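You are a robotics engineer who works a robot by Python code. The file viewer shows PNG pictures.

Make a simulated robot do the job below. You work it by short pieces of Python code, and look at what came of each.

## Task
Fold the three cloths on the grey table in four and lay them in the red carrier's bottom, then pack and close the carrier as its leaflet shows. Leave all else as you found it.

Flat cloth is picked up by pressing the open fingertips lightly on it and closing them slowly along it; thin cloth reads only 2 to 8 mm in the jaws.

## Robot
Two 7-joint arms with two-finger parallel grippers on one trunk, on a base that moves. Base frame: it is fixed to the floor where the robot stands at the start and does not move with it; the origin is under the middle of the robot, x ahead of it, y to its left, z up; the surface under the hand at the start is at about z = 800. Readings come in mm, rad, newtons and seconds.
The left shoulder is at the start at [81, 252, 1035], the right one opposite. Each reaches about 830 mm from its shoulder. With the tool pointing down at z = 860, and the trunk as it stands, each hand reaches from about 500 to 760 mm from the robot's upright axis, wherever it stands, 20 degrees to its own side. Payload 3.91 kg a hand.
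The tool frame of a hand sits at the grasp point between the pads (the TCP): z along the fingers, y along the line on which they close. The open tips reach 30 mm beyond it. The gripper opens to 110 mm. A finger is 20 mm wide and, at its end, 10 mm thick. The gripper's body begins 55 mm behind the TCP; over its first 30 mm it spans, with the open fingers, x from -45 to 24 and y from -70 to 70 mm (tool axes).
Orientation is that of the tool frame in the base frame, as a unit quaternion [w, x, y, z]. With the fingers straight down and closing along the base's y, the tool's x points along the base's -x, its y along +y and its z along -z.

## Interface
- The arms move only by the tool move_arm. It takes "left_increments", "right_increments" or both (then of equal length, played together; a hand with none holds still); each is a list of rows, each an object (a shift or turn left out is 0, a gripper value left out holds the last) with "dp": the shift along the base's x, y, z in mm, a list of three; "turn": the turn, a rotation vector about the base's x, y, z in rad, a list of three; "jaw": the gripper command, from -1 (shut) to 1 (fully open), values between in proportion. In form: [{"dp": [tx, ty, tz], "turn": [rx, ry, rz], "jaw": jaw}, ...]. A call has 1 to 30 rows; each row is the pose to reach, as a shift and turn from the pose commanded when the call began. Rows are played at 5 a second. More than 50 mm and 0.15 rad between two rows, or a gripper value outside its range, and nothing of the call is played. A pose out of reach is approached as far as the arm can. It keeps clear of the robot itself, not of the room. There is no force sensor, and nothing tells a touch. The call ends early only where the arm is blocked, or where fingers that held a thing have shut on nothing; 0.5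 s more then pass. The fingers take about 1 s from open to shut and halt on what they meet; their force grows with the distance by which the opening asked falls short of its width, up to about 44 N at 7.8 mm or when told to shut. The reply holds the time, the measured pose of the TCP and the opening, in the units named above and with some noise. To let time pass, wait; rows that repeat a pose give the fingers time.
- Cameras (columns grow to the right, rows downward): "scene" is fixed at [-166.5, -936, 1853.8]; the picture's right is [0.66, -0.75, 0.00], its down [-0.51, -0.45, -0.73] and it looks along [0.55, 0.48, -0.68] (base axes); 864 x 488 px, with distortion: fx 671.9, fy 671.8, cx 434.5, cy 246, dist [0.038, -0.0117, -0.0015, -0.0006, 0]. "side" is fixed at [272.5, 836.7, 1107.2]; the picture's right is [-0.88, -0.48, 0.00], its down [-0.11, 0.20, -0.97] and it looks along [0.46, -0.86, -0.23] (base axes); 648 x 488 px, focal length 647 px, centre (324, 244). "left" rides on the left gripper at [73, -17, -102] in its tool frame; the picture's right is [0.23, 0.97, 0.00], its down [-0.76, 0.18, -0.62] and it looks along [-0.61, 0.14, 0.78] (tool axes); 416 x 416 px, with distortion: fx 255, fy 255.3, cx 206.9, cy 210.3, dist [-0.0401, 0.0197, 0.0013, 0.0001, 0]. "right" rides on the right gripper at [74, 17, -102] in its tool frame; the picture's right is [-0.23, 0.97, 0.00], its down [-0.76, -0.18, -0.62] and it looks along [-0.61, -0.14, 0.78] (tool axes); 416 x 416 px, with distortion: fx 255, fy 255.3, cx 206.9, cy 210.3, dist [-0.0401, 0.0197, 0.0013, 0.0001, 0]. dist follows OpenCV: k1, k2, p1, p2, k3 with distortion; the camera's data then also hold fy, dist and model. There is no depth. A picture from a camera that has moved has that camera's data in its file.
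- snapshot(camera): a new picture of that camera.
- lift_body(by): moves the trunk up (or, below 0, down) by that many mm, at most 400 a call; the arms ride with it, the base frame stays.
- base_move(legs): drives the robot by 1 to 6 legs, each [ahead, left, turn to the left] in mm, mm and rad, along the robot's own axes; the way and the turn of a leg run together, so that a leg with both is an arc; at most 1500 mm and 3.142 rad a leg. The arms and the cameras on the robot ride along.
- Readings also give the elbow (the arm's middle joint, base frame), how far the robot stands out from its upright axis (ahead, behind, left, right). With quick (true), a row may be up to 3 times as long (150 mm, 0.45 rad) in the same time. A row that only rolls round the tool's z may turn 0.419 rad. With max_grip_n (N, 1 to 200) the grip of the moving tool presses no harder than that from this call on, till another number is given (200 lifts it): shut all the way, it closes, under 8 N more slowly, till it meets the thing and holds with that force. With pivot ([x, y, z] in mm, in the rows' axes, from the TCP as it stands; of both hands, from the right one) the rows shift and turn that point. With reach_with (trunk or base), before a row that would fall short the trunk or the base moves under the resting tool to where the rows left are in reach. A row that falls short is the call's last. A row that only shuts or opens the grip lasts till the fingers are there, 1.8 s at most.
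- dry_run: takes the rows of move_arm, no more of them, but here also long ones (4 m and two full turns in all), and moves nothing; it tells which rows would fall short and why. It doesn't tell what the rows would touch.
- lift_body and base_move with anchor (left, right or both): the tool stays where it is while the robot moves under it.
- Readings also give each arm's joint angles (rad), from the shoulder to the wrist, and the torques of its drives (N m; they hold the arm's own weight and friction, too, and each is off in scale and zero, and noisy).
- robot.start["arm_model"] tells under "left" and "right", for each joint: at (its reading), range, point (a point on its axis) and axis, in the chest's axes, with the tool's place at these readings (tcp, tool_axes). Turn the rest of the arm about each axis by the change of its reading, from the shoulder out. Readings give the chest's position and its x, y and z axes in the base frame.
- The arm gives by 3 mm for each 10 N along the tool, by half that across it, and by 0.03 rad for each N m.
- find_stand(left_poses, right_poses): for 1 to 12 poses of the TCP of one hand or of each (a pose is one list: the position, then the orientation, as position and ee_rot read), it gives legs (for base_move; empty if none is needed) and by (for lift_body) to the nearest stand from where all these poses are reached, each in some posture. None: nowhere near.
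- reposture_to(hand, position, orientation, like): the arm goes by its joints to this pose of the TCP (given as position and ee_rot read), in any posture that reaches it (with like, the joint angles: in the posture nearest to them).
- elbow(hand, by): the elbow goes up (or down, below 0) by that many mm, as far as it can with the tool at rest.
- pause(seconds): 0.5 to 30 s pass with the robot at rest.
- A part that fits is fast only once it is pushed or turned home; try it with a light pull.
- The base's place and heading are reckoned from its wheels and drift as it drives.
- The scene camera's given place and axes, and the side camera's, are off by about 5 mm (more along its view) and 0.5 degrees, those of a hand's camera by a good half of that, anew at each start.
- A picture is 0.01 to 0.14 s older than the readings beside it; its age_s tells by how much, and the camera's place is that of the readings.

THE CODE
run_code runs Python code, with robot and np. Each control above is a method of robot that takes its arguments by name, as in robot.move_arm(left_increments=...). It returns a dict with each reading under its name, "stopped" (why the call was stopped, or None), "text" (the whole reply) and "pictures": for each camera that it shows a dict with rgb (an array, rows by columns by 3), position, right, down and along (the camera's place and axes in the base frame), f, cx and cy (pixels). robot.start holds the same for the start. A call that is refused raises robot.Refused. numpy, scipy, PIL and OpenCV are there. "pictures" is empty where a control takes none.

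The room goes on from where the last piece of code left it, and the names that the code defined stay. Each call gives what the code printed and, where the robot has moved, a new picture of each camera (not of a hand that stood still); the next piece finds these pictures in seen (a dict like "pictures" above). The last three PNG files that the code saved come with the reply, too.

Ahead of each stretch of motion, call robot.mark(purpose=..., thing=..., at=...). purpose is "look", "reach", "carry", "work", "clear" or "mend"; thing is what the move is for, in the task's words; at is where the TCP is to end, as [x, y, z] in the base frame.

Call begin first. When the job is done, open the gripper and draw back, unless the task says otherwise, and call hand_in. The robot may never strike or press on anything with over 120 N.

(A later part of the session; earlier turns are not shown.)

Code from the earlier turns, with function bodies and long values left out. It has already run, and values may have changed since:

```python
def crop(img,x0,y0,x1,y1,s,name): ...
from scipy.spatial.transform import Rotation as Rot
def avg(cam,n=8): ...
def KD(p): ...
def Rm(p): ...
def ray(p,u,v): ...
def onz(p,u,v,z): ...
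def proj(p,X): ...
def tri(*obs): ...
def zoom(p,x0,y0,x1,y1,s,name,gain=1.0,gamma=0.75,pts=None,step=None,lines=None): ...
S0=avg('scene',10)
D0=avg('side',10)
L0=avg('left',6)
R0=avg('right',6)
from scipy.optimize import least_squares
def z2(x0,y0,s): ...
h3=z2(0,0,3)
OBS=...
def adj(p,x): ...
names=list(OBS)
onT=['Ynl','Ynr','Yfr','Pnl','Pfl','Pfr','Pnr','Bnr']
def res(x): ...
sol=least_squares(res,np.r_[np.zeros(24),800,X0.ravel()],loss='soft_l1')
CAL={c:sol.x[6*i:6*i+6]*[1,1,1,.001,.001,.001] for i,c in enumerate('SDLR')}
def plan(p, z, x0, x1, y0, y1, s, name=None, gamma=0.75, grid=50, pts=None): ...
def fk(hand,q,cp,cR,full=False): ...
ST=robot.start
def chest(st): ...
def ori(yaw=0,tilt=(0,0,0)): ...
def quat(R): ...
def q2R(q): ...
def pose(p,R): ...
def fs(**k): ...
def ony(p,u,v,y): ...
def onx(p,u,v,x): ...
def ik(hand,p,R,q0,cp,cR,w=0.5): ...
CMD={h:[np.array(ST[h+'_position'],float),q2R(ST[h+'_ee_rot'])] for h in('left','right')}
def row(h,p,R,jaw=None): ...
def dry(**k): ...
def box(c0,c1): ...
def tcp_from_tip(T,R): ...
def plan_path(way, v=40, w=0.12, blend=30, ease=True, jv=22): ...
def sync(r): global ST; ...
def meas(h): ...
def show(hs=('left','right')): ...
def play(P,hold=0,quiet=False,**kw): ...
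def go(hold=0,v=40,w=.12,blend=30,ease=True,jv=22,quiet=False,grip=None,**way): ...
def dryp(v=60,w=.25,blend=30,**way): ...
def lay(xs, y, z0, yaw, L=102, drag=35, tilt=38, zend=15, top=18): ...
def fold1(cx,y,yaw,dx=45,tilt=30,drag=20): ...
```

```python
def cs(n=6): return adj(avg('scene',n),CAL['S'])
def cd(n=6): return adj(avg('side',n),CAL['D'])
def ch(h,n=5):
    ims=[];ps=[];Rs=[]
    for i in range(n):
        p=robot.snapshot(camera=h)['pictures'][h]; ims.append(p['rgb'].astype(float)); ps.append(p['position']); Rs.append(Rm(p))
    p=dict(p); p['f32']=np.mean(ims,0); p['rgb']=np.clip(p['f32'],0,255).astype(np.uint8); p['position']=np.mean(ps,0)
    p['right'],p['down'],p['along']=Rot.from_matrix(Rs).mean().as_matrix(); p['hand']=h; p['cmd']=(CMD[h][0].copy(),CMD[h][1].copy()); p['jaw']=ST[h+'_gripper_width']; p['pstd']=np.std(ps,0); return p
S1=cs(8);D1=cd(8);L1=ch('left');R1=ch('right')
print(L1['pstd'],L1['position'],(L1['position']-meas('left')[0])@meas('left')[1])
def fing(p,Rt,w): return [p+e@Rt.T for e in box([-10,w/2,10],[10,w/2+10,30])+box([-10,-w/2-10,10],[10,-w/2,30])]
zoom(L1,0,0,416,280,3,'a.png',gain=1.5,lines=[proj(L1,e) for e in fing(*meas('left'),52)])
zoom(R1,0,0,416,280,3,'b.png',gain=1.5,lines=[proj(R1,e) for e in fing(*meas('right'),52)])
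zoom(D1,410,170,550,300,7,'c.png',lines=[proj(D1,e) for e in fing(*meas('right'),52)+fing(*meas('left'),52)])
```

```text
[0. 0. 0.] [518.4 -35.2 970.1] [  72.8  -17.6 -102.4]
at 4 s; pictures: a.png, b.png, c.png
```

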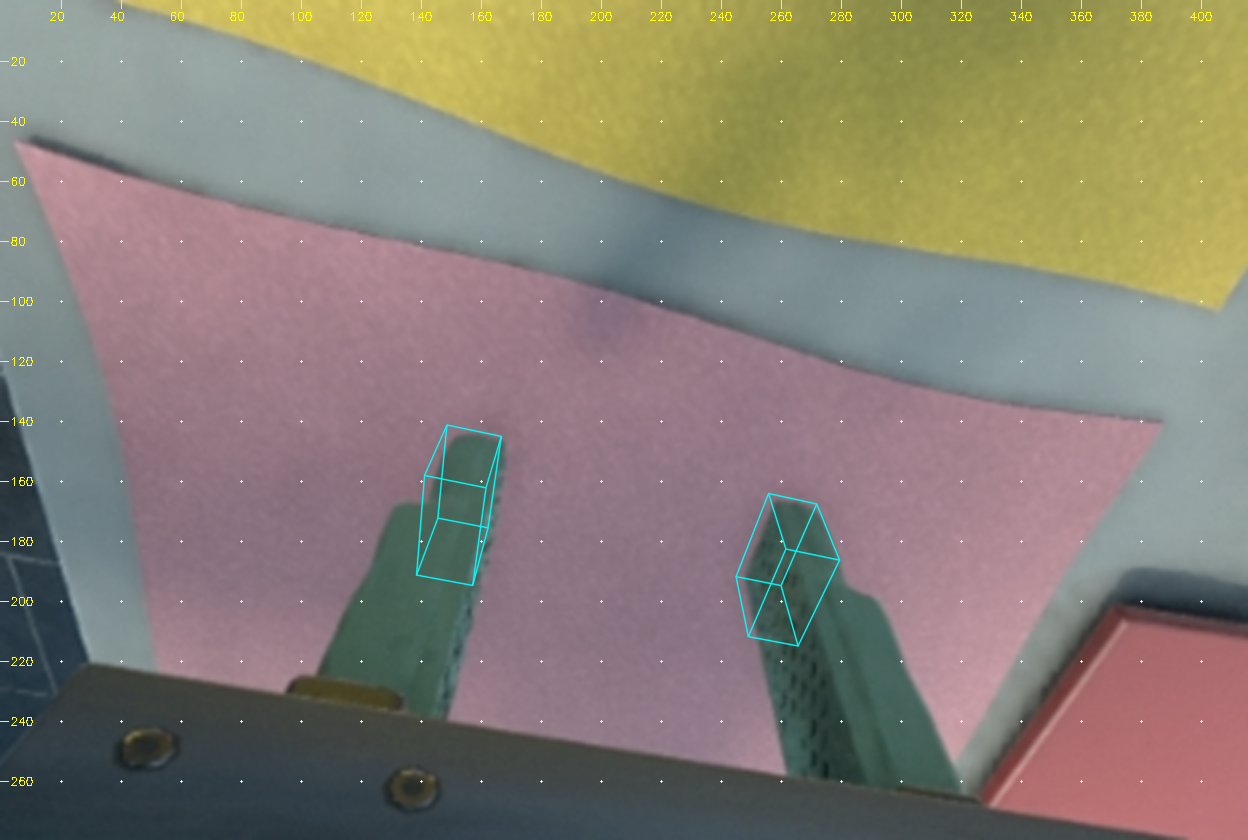

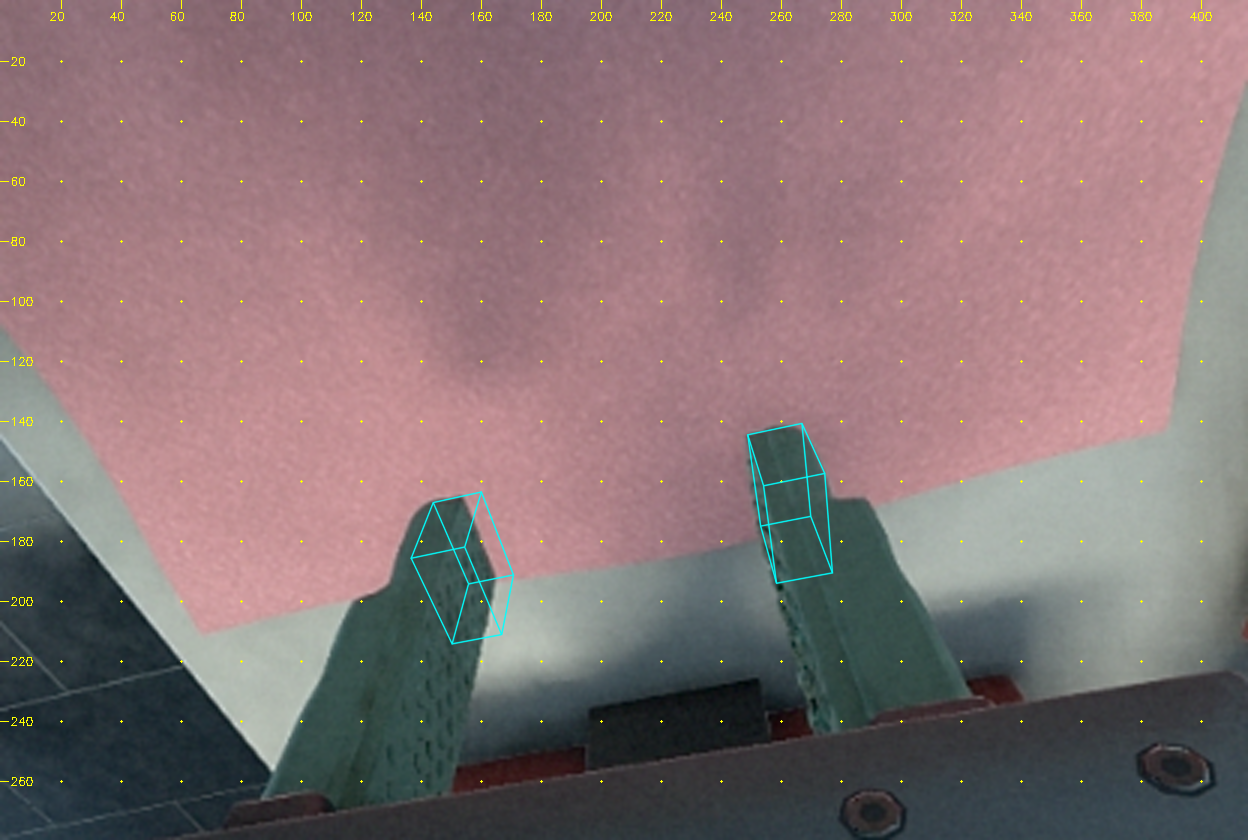

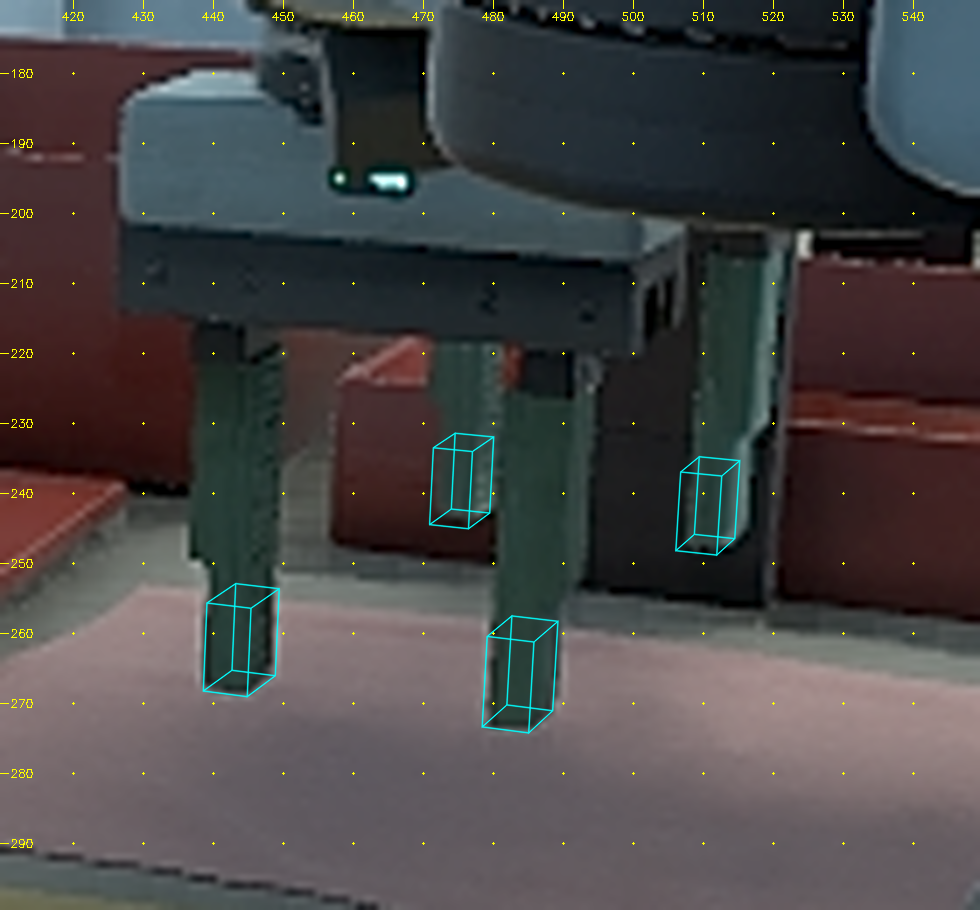

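```python
# nominal mounts in the tool frame
MNT={}
for h,pp in(('left',[L0,L1]),('right',[R0,R1])):
    sts=[robot.start,ST]; ts=[];Rs=[]
    for p,st in zip(pp,sts):
        tp,tR=np.array(st[h+'_position']),q2R(st[h+'_ee_rot']); ts.append(tR.T@(p['position']-tp)); Rs.append(Rm(p)@tR)
    print(h,ts,np.round(Rs,3).tolist())
def mount(h):
    s=-1 if h=='left' else 1
    al=np.array([-.608,-.1385*s,.782]); al/=np.linalg.norm(al)
    rt=np.array([-.2255*s,.974,0]); rt-=al*(rt@al); rt/=np.linalg.norm(rt)
    return np.array([73.2 if h=='left' else 73.6,17.1*s,-102.2]),np.array([rt,np.cross(al,rt),al])
for h in('left','right'): MNT[h]=mount(h); print(np.round(MNT[h][1],3).tolist())
def toolof(p,h):
    t,Rc=MNT[h]; R=Rm(p).T@Rc; return np.array(p['position'])-R@t,R
def handcam(p,h,he,dv=np.zeros(6),tool=None):
    tp,tR=toolof(p,h) if tool is None else tool
    tp=tp+dv[:3]; tR=Rot.from_rotvec(dv[3:]).as_matrix()@tR
    t,Rc=MNT[h]; t=t+he[:3]; Rc=Rc@Rot.from_rotvec(he[3:]).as_matrix().T
    q=dict(p); q['position']=tp+tR@t; q['right'],q['down'],q['along']=Rc@tR.T; q['tool']=(tp,tR); return q
FO={'left':[(110.2,10,-1,h3(350,410)),(110.2,-10,-1,h3(349,497)),(110.2,10,1,h3(912,531)),(110.2,-10,1,h3(870,603)),(52,10,-1,h3(503,437)),(52,10,1,h3(775,501)),(52,-10,1,h3(748,580))],
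'right':[(110.2,10,-1,h3(322,528)),(110.2,-10,-1,h3(365,603)),(110.2,10,1,h3(912,401)),(110.2,-10,1,h3(912,493)),(52,10,-1,h3(464,497)),(52,-10,-1,h3(496,575)),(52,10,1,h3(750,432))]}
VIEWS={'L':(L0,'left'),'R':(R0,'right'),'L1':(L1,'left'),'R1':(R1,'right')}
OBS['Pnl']['L1']=h3(14,142);OBS['Pfl']['L1']=h3(1164,422);OBS['Yfr']['L1']=h3(1219,311);OBS['Pnr']['R1']=h3(203,634);OBS['Pfr']['R1']=h3(1168,429)
PTS={k:X for k,X in zip(names,sol.x[25:].reshape(-1,3))}
SAME=[('T_nl_top','T_nr_top'),('T_nl_top','T_fl_top'),('U_nl_top','U_nr_top'),('U_nl_top','U_fl_top'),('U_nl_top','U_fr_top'),('pin1','pin2')]
U=np.array([1,1,1,.001,.001,.001])
def BA():
    names=list(OBS); vs=list(VIEWS); nb=24+6*len(vs)
    def cams(x):
        C={'S':adj(S0,x[0:6]*U),'D':adj(D0,x[6:12]*U)}; HE={'left':x[12:18]*U,'right':x[18:24]*U}
        for i,v in enumerate(vs): C[v]=handcam(*VIEWS[v],HE[VIEWS[v][1]],x[24+6*i:30+6*i]*U)
        return C,HE
    def res(x):
        C,HE=cams(x); r=[x[0:12]/np.tile([5,5,5,8,8,8],2),x[12:24]/np.tile([2,2,2,6,6,6],2),x[24:nb]/np.tile([2.5,2.5,2.5,5,5,5],len(vs))]
        zt,fw,fz,fy=x[nb:nb+4]; r.append([(fw-1)/.1,fz/.7,fy/.7]); X=dict(zip(names,x[nb+4:].reshape(-1,3)))
        for c in C:
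            ks=[k for k in names if c in OBS[k]]
            if ks: r.append(((proj(C[c],[X[k] for k in ks])-[OBS[k][c] for k in ks])/.6).ravel())
        r.append([(X[k][2]-zt-1)/.7 for k in onT]); r.append([(X[k][2]-zt)/1.5 for k in names if k.endswith('bot')]); r.append([(X[a][2]-X[b][2])/.7 for a,b in SAME])
        for h in FO:
            c=handcam(L0 if h=='left' else R0,h,HE[h],tool=(np.zeros(3),np.eye(3)))
            r.append(((proj(c,[[xx*fw,s*(w/2+fy),30+fz] for w,xx,s,uv in FO[h]])-[e[3] for e in FO[h]])/.7).ravel())
        return np.concatenate(r)
    for k in names:
        if k not in PTS: PTS[k]=tri(*[((S0 if c=='S' else D0 if c=='D' else VIEWS[c][0]),*uv) for c,uv in OBS[k].items()])[0]
    s=least_squares(res,np.r_[np.zeros(nb),800.5,1,0,0,np.ravel([PTS[k] for k in names])],loss='soft_l1')
    x=s.x; print('cost',s.cost,'zt,fw,fz,fy',np.round(x[nb:nb+4],2).tolist())
    for n_,e in zip(['S','D','heL','heR']+vs,x[:nb].reshape(-1,6)): print(n_,e)
    for k,Xk in zip(names,x[nb+4:].reshape(-1,3)): PTS[k]=Xk
    CAL['S']=x[0:6]*U; CAL['D']=x[6:12]*U; CAL['left']=x[12:18]*U; CAL['right']=x[18:24]*U
    return s,cams(x)[0]
s,C=BA()
for k in['Pnl','Pfl','Pnr','Pfr','T_nl_top','T_nr_top','T_fl_top']: print(k,PTS[k])
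def hc(p): return handcam(p,p['hand'],CAL[p['hand']])
plan(hc(L1),801,380,700,-230,-30,3,'a.png',grid=20);plan(hc(R1),801,380,700,-380,-180,3,'b.png',grid=20)
```

```text
left [array([  74.1,  -18.1, -102.4]), array([  72.8,  -17.6, -102.4])] [[[0.227, 0.974, -0.001], [-0.762, 0.177, -0.623], [-0.606, 0.142, 0.783]], [[0.227, 0.974, -0.0], [-0.761, 0.177, -0.624], [-0.607, 0.141, 0.782]]]
right [array([  73.9,   16.6, -102.8]), array([  73. ,   16.9, -103.1])] [[[-0.227, 0.974, 0.002], [-0.761, -0.176, -0.624], [-0.607, -0.143, 0.782]], [[-0.227, 0.974, -0.0], [-0.761, -0.178, -0.623], [-0.607, -0.141, 0.782]]]
[[0.224, 0.975, 0.002], [-0.762, 0.176, -0.623], [-0.608, 0.138, 0.782]]
[[-0.224, 0.975, -0.002], [-0.762, -0.176, -0.623], [-0.608, -0.138, 0.782]]
cost 22.17035344372433 zt,fw,fz,fy [800.67, 0.95, -0.02, 1.29]
S [-1.5  2.3  1.   1.2  0.4  3.8]
D [-1.3 -3.1 -3.5  1.   0.3 -2.3]
heL [ 1.8 -2.  -3.1  3.1 -0.9 -3.9]
heR [-1.8 -0.7  2.3 -9.2 -4.8 -0.2]
L [ 1.   2.2  0.7  1.4 -1.1  0.9]
R [-0.7 -0.4  0.3  1.6 -1.5  2.2]
L1 [ 0.   1.1 -0.2  0.1 -0.4  0.1]
R1 [ 0.4 -3.9 -0.4 -0.5 -1.4 -1.5]
Pnl [405.5 -74.6 802.2]
Pfl [657.6 -73.2 801.7]
Pnr [ 408.9 -323.6  801.4]
Pfr [ 662.4 -321.9  801.4]
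T_nl_top [ 434.1 -392.5  849.4]
T_nr_top [ 432.3 -661.6  849.6]
T_fl_top [ 631.4 -394.6  849.1]
at 4 s; pictures: a.png, b.png
```

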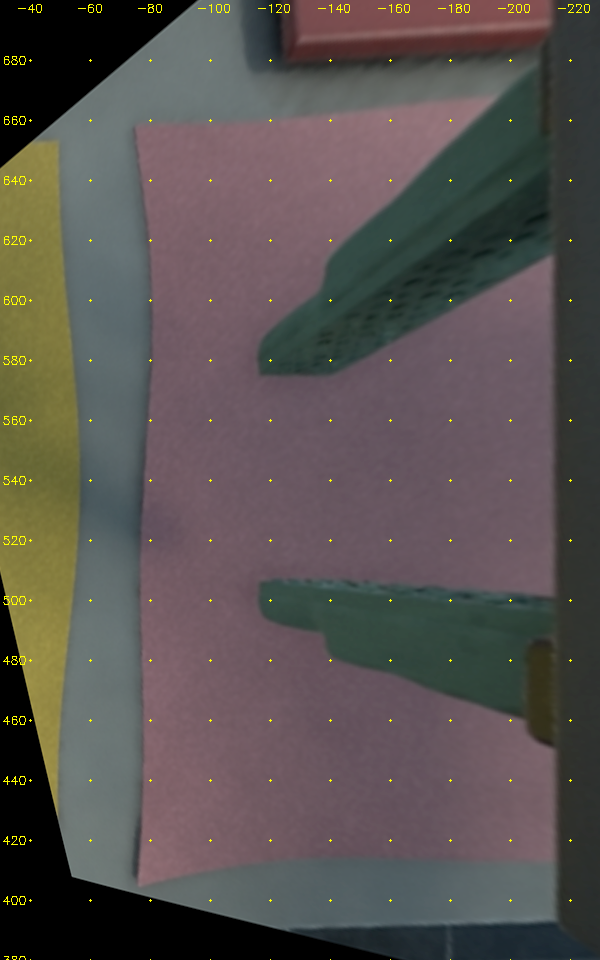

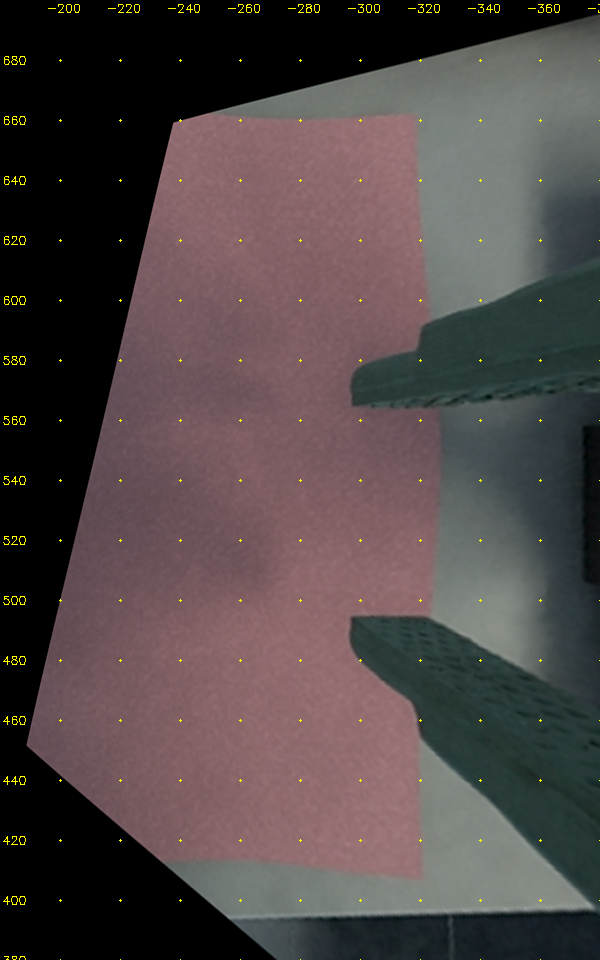

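```python
def jac(h,st=None):
    st=st or ST; p,R,pts,axs=fk(h,st[h+'_joint angles'],*chest(st),True)
    return np.array([np.cross(a,p-q)/1000 for a,q in zip(axs,pts)]),axs
def force(h,ref,st=None):
    st=st or ST; J,_=jac(h,st); dt=np.array(st[h+'_joint torques'])-np.array(ref[h+'_joint torques'])
    return -np.linalg.lstsq(J,dt,rcond=None)[0], round(float(-(J[:,2]@dt)/(J[:,2]@J[:,2])),1)
go(left=[([535.5,-108,835],None)],right=[([535.5,-288,835],None)],v=12)
ref=ST
for z in(832.5,830.5):
    go(left=[([535.5,-108,z],None)],right=[([535.5,-288,z],None)],v=12)
    print(z,force('left',ref),force('right',ref))
    if min(force('left',ref)[1],force('right',ref)[1])>4: break
```

```text
rows 4 clock 4.8 chest [64.9, -0.1, 1046.4]
left at [ 535.3 -108.4  834.9] err [-0.2 -0.4 -0.1] rot err(mrad) [ 1.4 -1.4 -0. ] open 52.0 q [2.14, -0.15, -1.57, 1.08, 1.55, -1.57, -0.34] tq [17.78, -0.45, 7.59, -0.75, -0.16, 0.03, -0.08]
right at [ 535.3 -288.6  834.7] err [-0.2 -0.6 -0.3] rot err(mrad) [ 1.4  4.2 -2.8] open 52.0 q [-0.42, 2.41, 0.74, 1.75, 1.94, -1.1, 2.33] tq [17.72, 3.8, 8.02, -2.86, 0.07, -0.03, 0.01]
rows 1 clock 5.3 chest [65.0, -0.1, 1046.4]
left at [ 535.2 -108.4  832.4] err [-0.3 -0.4 -0.1] rot err(mrad) [ 1.4 -1.4 -0. ] open 52.0 q [2.13, -0.15, -1.57, 1.08, 1.54, -1.56, -0.34] tq [17.54, -0.21, 7.14, -0.77, -0.15, 0.06, -0.1]
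right at [ 535.3 -288.3  832.5] err [-0.2 -0.3  0. ] rot err(mrad) [ 1.4  4.2 -2.8] open 52.0 q [-0.43, 2.41, 0.74, 1.75, 1.94, -1.1, 2.33] tq [17.55, 3.28, 7.69, -3.1, 0.12, -0.1, 0.0]
832.5 (array([-0.1, -0.4,  0.8]), 0.8) (array([0. , 1.2, 0.2]), 0.5)
rows 1 clock 5.7 chest [64.7, -0.1, 1046.5]
left at [ 535.4 -108.6  831.3] err [-0.1 -0.6  0.8] rot err(mrad) [ 0.  0. -0.] open 52.0 q [2.13, -0.15, -1.57, 1.08, 1.54, -1.56, -0.34] tq [16.67, -0.01, 6.42, -0.4, -0.23, 0.09, -0.08]
right at [ 535.1 -288.2  830.8] err [-0.4 -0.2  0.3] rot err(mrad) [ 1.4  4.2 -2.8] open 52.0 q [-0.43, 2.41, 0.74, 1.75, 1.93, -1.09, 2.33] tq [17.35, 3.53, 7.48, -3.34, 0.15, -0.06, -0.05]
830.5 (array([ 0.5, -1. ,  2.6]), 2.9) (array([-0.8,  1. ,  1.2]), 0.9)
at 6 s; pictures: scene, right, left, side
```

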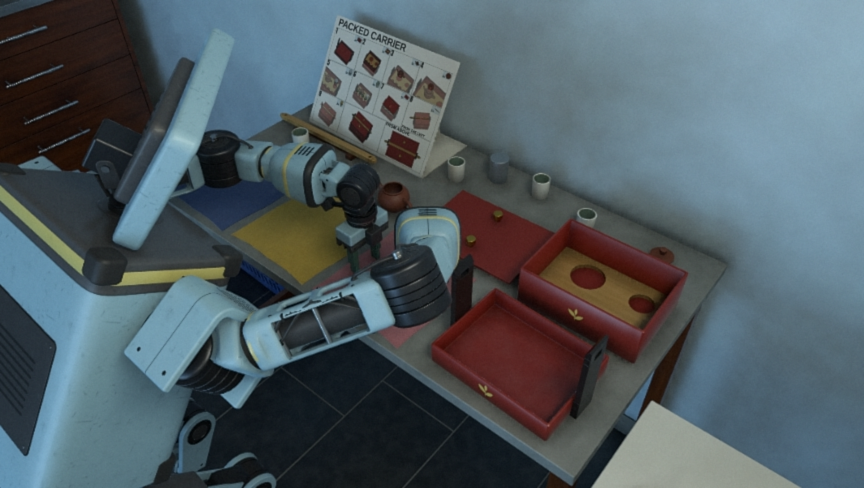

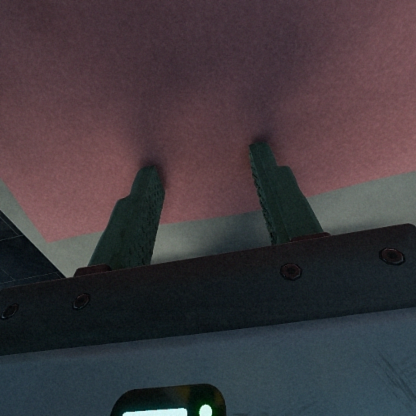

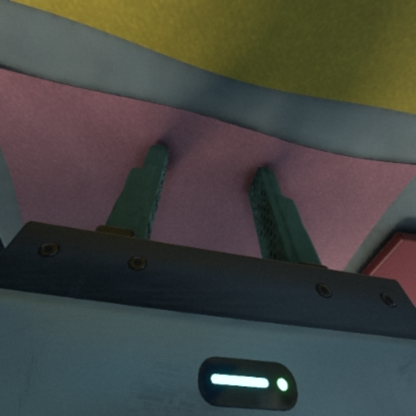

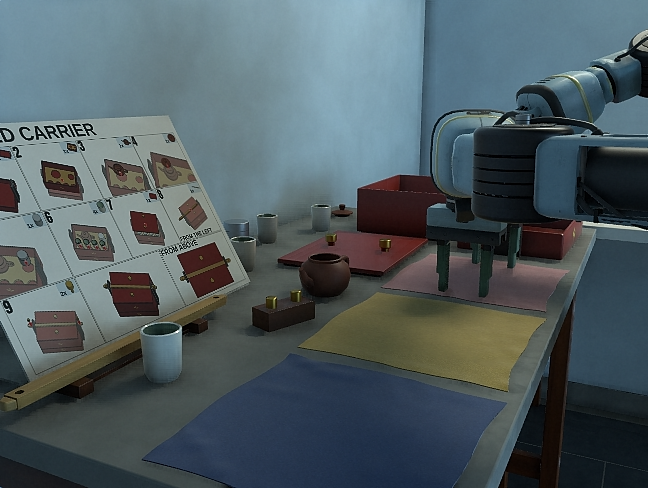

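```python
go(left=[([535.5,-108,829.8],None)],right=[([535.5,-288,829],None)],v=12)
print(force('left',ref),force('right',ref))
if force('right',ref)[1]<3:
    go(right=[([535.5,-288,827.8],None)],v=12); print(force('left',ref),force('right',ref))
robot.mark(purpose='work',thing='pink cloth',at=[535.5,-198,830])
go(left=[(None,None,0)],right=[(None,None,0)],jv=6.5,ease=False)
print(force('left',ref),force('right',ref))
```

```text
rows 1 clock 6.2 chest [64.5, 0.0, 1046.5]
left at [ 535.4 -108.6  831.1] err [-0.1 -0.6  1.3] rot err(mrad) [-1.4 -1.4 -0. ] open 52.0 q [2.13, -0.15, -1.57, 1.08, 1.54, -1.56, -0.34] tq [14.85, -0.04, 6.17, -0.19, -0.16, 0.13, -0.06]
right at [ 535.1 -288.1  830.7] err [-0.4 -0.1  1.7] rot err(mrad) [ 1.4  4.2 -2.8] open 52.0 q [-0.43, 2.41, 0.74, 1.75, 1.93, -1.09, 2.33] tq [15.74, 3.37, 6.92, -3.35, 0.24, -0.03, -0.05]
(array([ 1. , -0.7,  5.6]), 6.0) (array([-1.8,  0.8,  4.7]), 3.9)
rows 8 clock 9.6 chest [64.3, 0.2, 1046.3]
left at [ 534.4 -108.3  831.4] err [-1.1 -0.3  1.6] rot err(mrad) [-2.8 -5.7 -5.7] open 2.7 q [2.13, -0.15, -1.57, 1.09, 1.54, -1.56, -0.34] tq [15.64, 0.79, 5.58, -0.63, -0.18, -0.23, -0.11]
right at [ 535.6 -287.3  830.8] err [0.1 0.7 1.8] rot err(mrad) [1.4 4.2 2.8] open 2.4 q [-0.43, 2.41, 0.74, 1.75, 1.94, -1.09, 2.32] tq [15.78, 2.64, 6.75, -3.52, -0.09, -0.16, 0.0]
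(array([ 0.8, -2.8,  4.6]), 5.4) (array([-1.6,  2.3,  4.3]), 4.0)
at 10 s; pictures: scene, right, left, side
```

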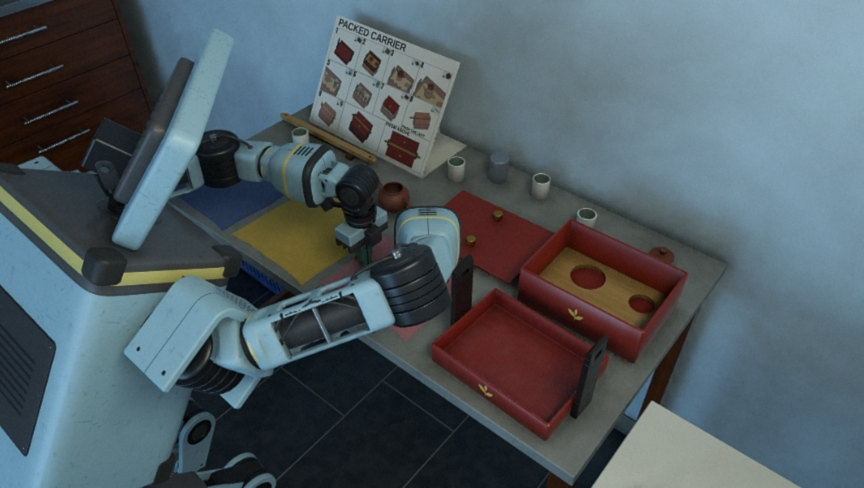

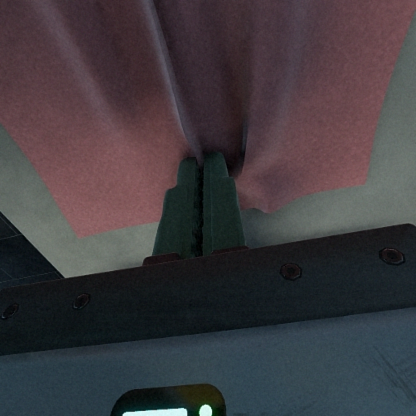

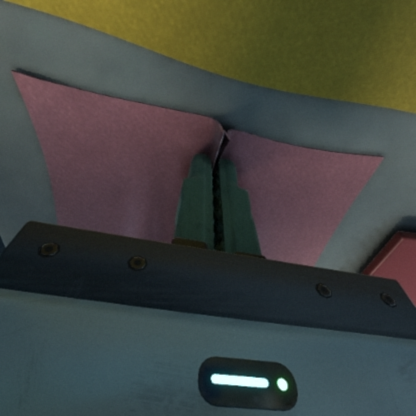

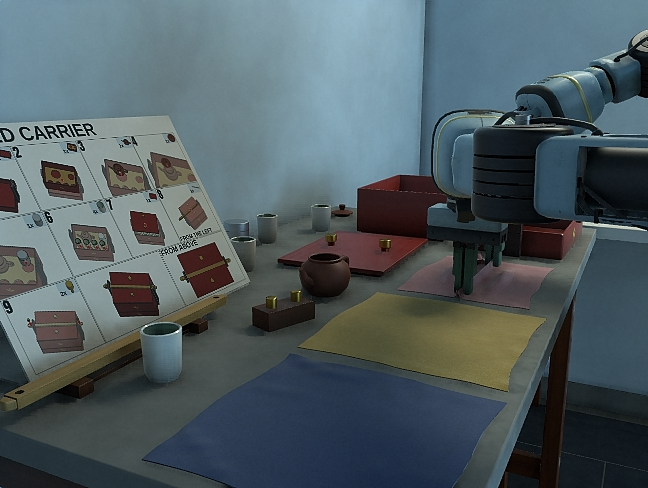

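```python
Lp=ch('left',3);Rp=ch('right',3)
plan(hc(Rp),801,380,700,-380,-180,3,'b.png',grid=20)
def tp(tip,yaw,tl): 
    R=ori(yaw,(0,-tl,0)); return (tcp_from_tip(tip,R),R,None)
def up1(cx,y,yaw,dx=50): return [tp([cx+3,y,830],yaw,0),tp([cx+dx,y,918],yaw,11)]
def lay1(xs,y,yaw,tilt=31,L=102,drag=22,z0=801):
    return [tp([xs-d,y,z0+hh],yaw,tl) for d,hh,tl in[(22,L-9,14),(55,L*.61,20),(90,L*.35,27),(L+drag,13,tilt)]]
r=dryp(v=25,left=up1(535.5,-108,-90)+lay1(585,-108,-90),right=up1(535.5,-288,-90)+lay1(585,-288,-90))
if r['every row is in reach']:
    robot.mark(purpose='work',thing='pink cloth',at=[580,-198,947])
    go(left=up1(535.5,-108,-90),right=up1(535.5,-288,-90),v=16)
    zoom(cd(3),370,160,600,330,5,'a.png')
```

```text
dry 13 every row is in reach
{'left': [(538, -108, 853), (546, -108, 874), (555, -108, 895), (565, -108, 915), (572, -108, 933), (572, -108, 939), (555, -108, 922), (539, -108, 908), (521, -108, 893), (503, -108, 879), (484, -108, 866), (465, -108, 852), (446, -108, 840)], 'right': [(538, -288, 853), (546, -288, 874), (555, -288, 895), (565, -288, 915), (572, -288, 933), (572, -288, 939), (555, -288, 922), (539, -288, 908), (521, -288, 893), (503, -288, 879), (484, -288, 866), (465, -288, 852), (446, -288, 840)]}
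at 10 s; pictures: scene, side, b.png
```

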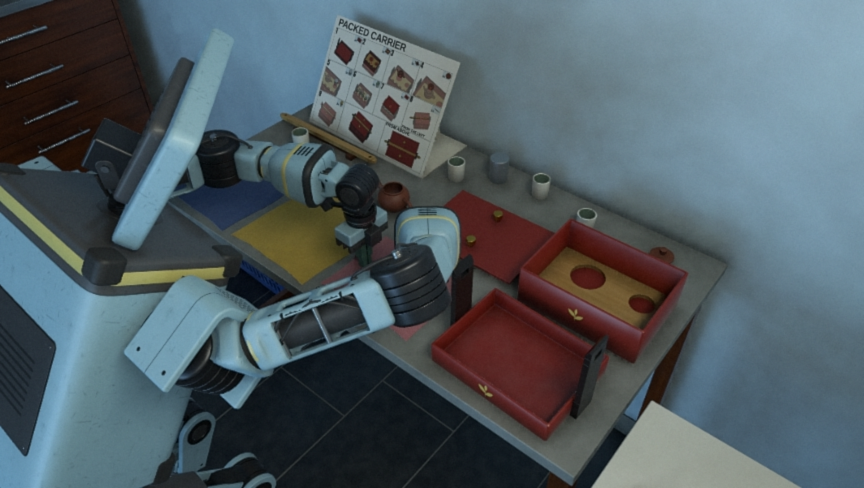

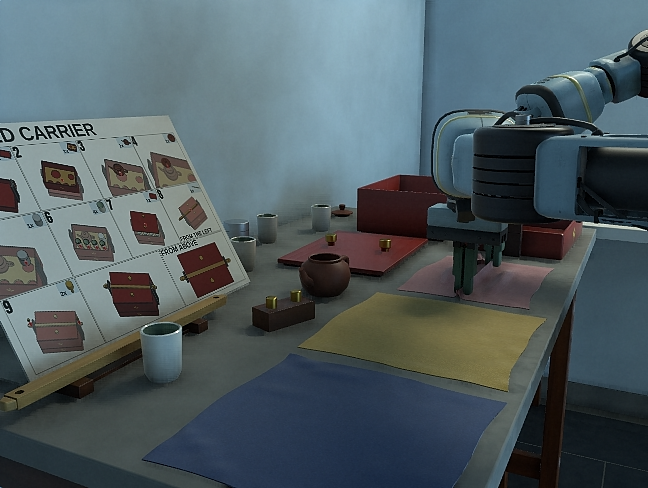

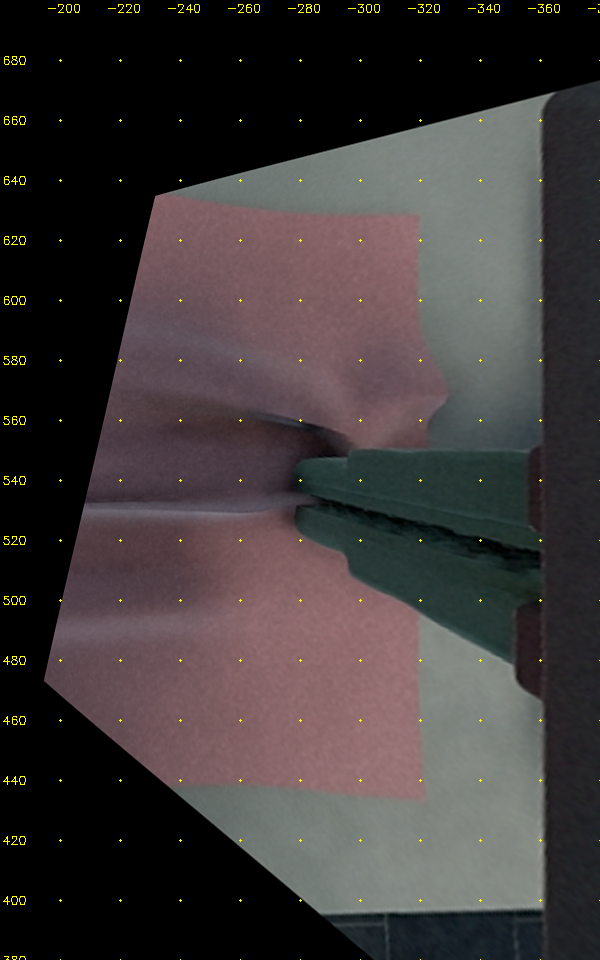

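```python
def dryp(v=60,w=.25,blend=30,**way):
    P=plan_path(way,v,w,blend,False,1e3); n=len(next(iter(P.values()))); idx=np.unique(np.linspace(0,n-1,min(n,30)).round().astype(int))
    r=robot.dry_run(**{h+'_increments':[row(h,*P[h][i][:2]) for i in idx] for h in P}); print('dry',len(idx),r['text'])
    ok='every row is in reach' in r['text']
    if not ok: print({h:[tuple(np.round(P[h][i][0]).astype(int).tolist()) for i in idx] for h in P})
    return ok
robot.mark(purpose='work',thing='pink cloth',at=[580,-198,947])
go(left=up1(535.5,-108,-90),right=up1(535.5,-288,-90),v=16)
zoom(cd(3),370,160,600,330,5,'a.png')
```

```text
rows 9 clock 11.8 chest [64.6, 0.3, 1045.9]
left at [ 579.3 -108.1  947.6] err [-0.5 -0.1  0.2] rot err(mrad) [-1.4  0.8 -0.1] open 2.7 q [2.33, -0.18, -1.5, 0.97, 1.52, -1.62, -0.41] tq [17.64, 3.02, 6.12, -1.13, -0.58, -0.11, -0.06]
right at [ 579.6 -287.4  947.8] err [-0.2  0.6  0.4] rot err(mrad) [-3.1  2.2  2.5] open 2.4 q [-0.26, 2.42, 0.82, 1.67, 1.95, -1.18, 2.29] tq [17.12, 3.7, 7.56, -4.15, -0.3, -0.04, 0.0]
at 12 s; pictures: scene, right, left, side, a.png
```

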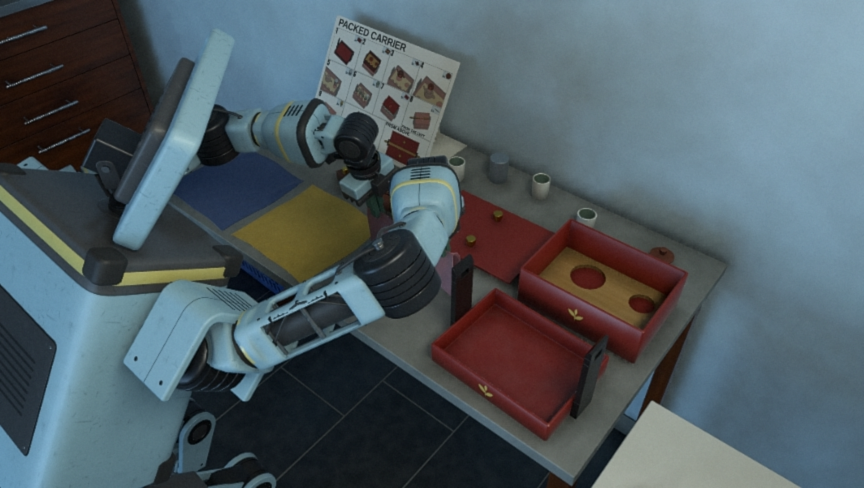

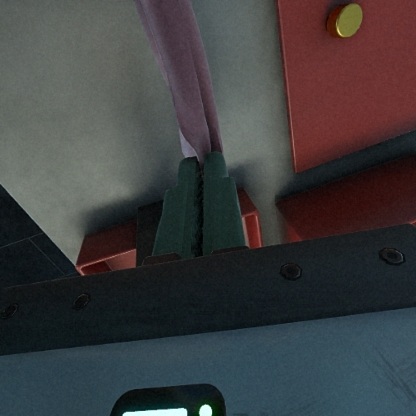

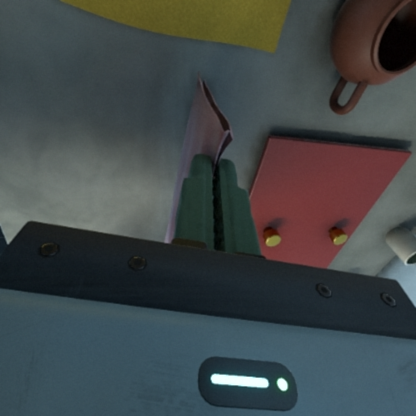

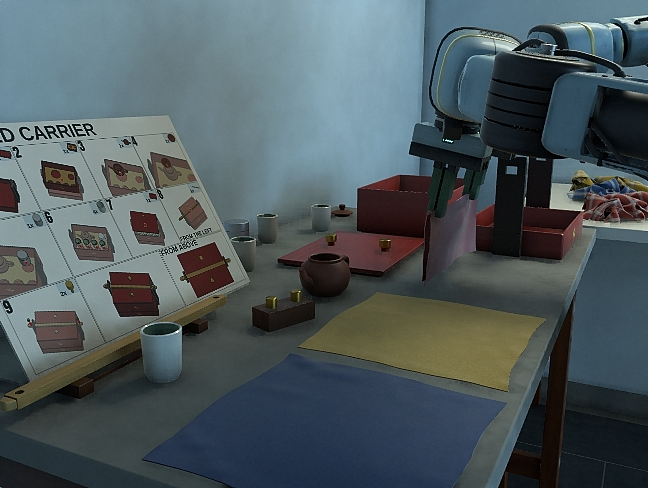

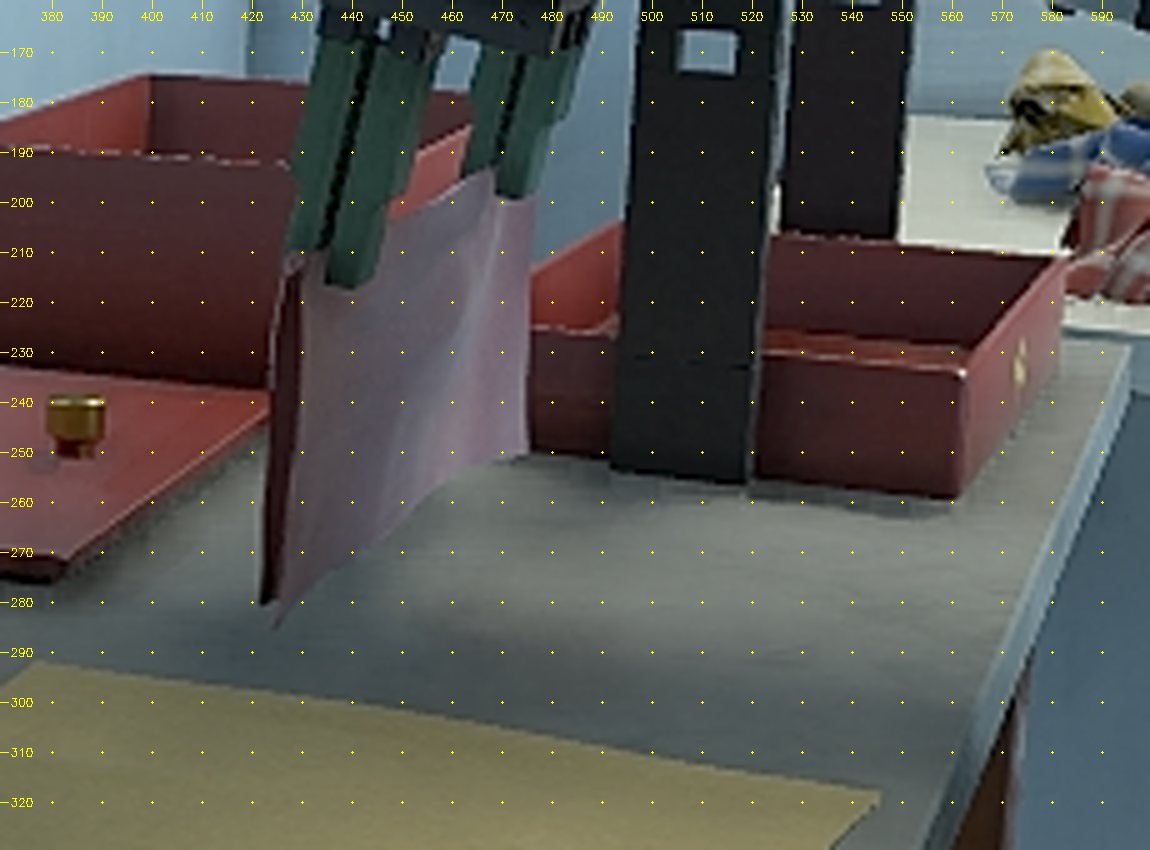

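```python
Dh=cd(2); print(ony(Dh,428,211,-76),ony(Dh,425,285,-76),ony(Dh,422,280,-76),ony(Dh,475,250,-322))
robot.mark(purpose='work',thing='pink cloth',at=[446,-198,838])
go(left=lay1(585,-108,-90,L=105,drag=19),right=lay1(585,-288,-90,L=105,drag=19),v=14)
zoom(cd(3),400,180,600,330,6,'a.png')
```

```text
[584.  -76.  929.8] [584.3 -76.  814.8] [589.4 -76.  822.1] [ 575.1 -322.   817.7]
rows 14 clock 15.9 chest [64.6, 0.1, 1045.9]
left at [ 445.6 -108.4  839.1] err [ 0.1 -0.4 -0.6] rot err(mrad) [ 6.2 -0.4 -1.2] open 2.7 q [2.27, -0.11, -1.75, 1.78, 1.12, -1.54, 0.36] tq [14.61, 1.32, 8.4, -1.47, -0.58, -0.27, -0.13]
right at [ 445.3 -287.7  839.8] err [-0.2  0.3  0.1] rot err(mrad) [0.6 4.5 3.1] open 2.4 q [-0.36, 1.98, 0.75, 2.46, 0.97, -1.1, 3.01] tq [11.77, 4.81, 7.29, -0.88, -0.21, -0.07, 0.04]
at 16 s; pictures: scene, right, left, side, a.png
```

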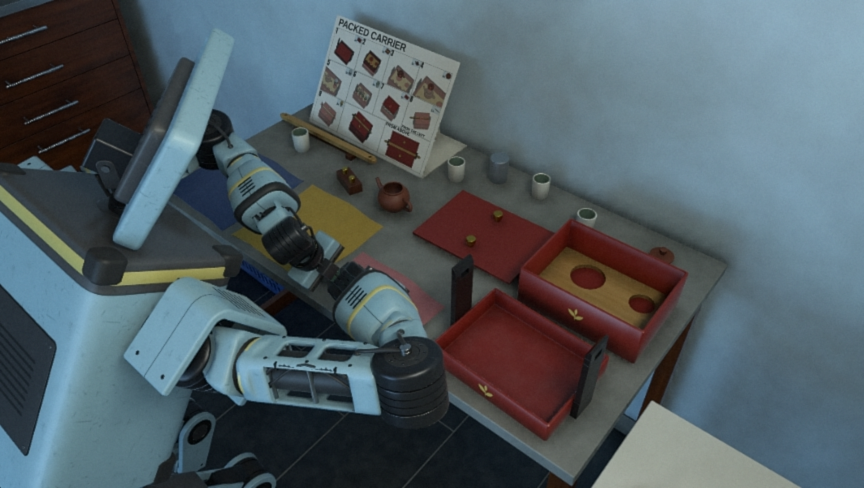

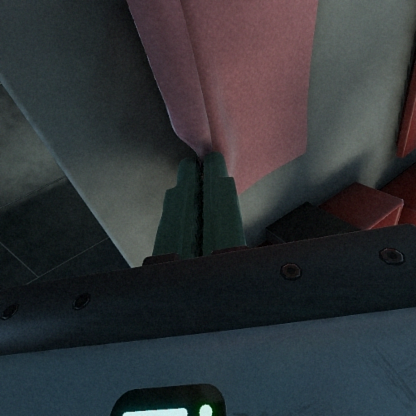

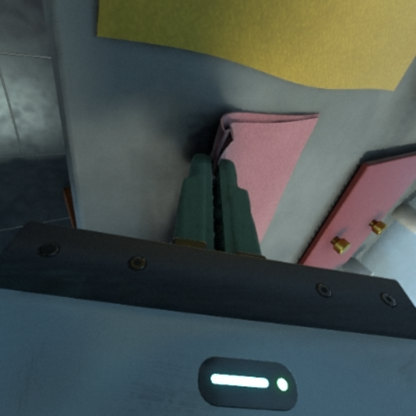

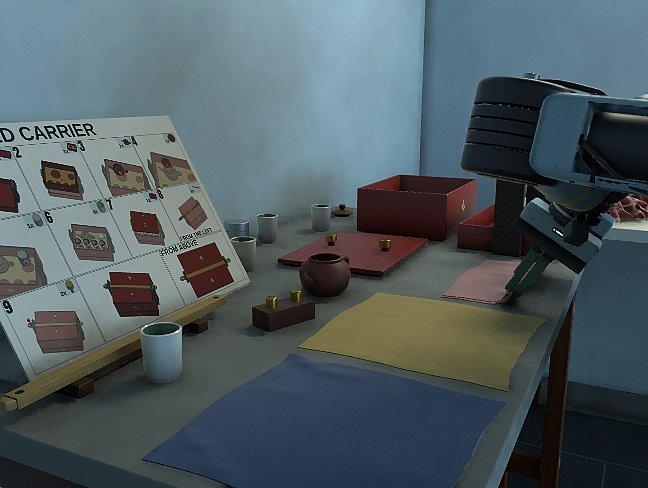

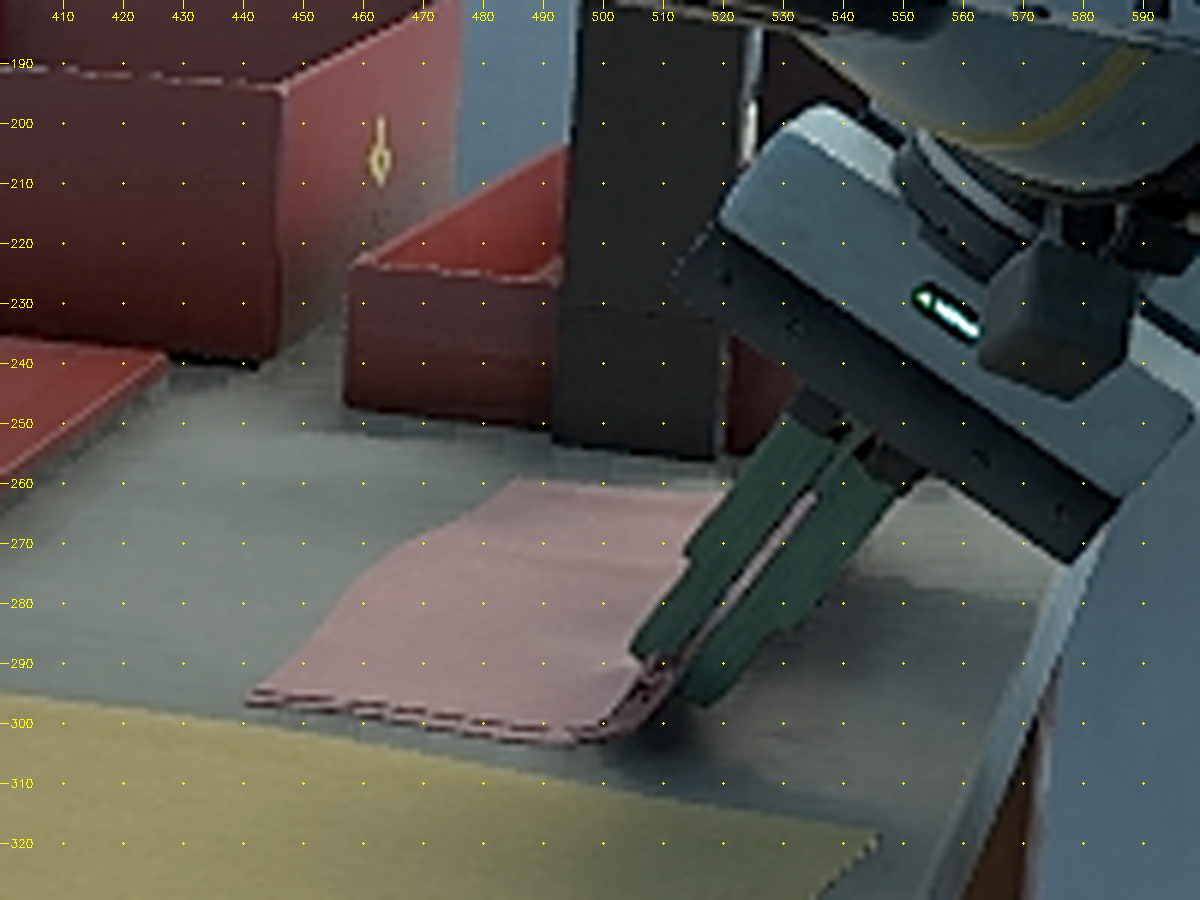

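```python
def off1(y,yaw,x=461): return [tp([x-14,y,834],yaw,28),tp([x-12,y,865],yaw,16)]
wl=off1(-108,-90)+[([470,40,960],ori(-90),52)]
wr=off1(-288,-90)+[([505,-215,905],ori(0),60)]
if dryp(v=25,w=.2,left=wl,right=wr):
    robot.mark(purpose='clear',thing='pink cloth',at=[505,-215,905])
    go(left=[(None,None,20)],right=[(None,None,20)],jv=9,quiet=True)
    go(left=[(*wl[0][:2],None,14),(*wl[1][:2],None,25),wl[2]],right=wr,v=35,w=.14)
    Rp=ch('right',3); plan(hc(Rp),803,380,660,-360,-40,3,'a.png',grid=20)
    zoom(cd(3),400,200,600,330,6,'b.png')
```

```text
dry 11 every row is in reach
rows 16 clock 20.7 chest [64.6, -0.0, 1046.9]
left at [469.9  40.  959.9] err [-0.1  0.  -0.1] rot err(mrad) [ 4.2 -1.4  2.8] open 50.3 q [2.32, 0.34, -1.42, 1.75, 1.76, -1.74, -0.13] tq [15.63, 0.18, 8.29, -2.27, -0.13, -0.03, -0.15]
right at [ 505.3 -214.7  905.3] err [0.3 0.3 0.3] rot err(mrad) [-2. -0.  2.] open 58.8 q [-0.44, 2.43, 1.04, 1.86, 1.92, -1.32, 0.99] tq [16.32, 1.59, 8.39, -3.45, 0.21, -0.05, -0.07]
at 21 s; pictures: scene, right, left, side, a.png, b.png
```

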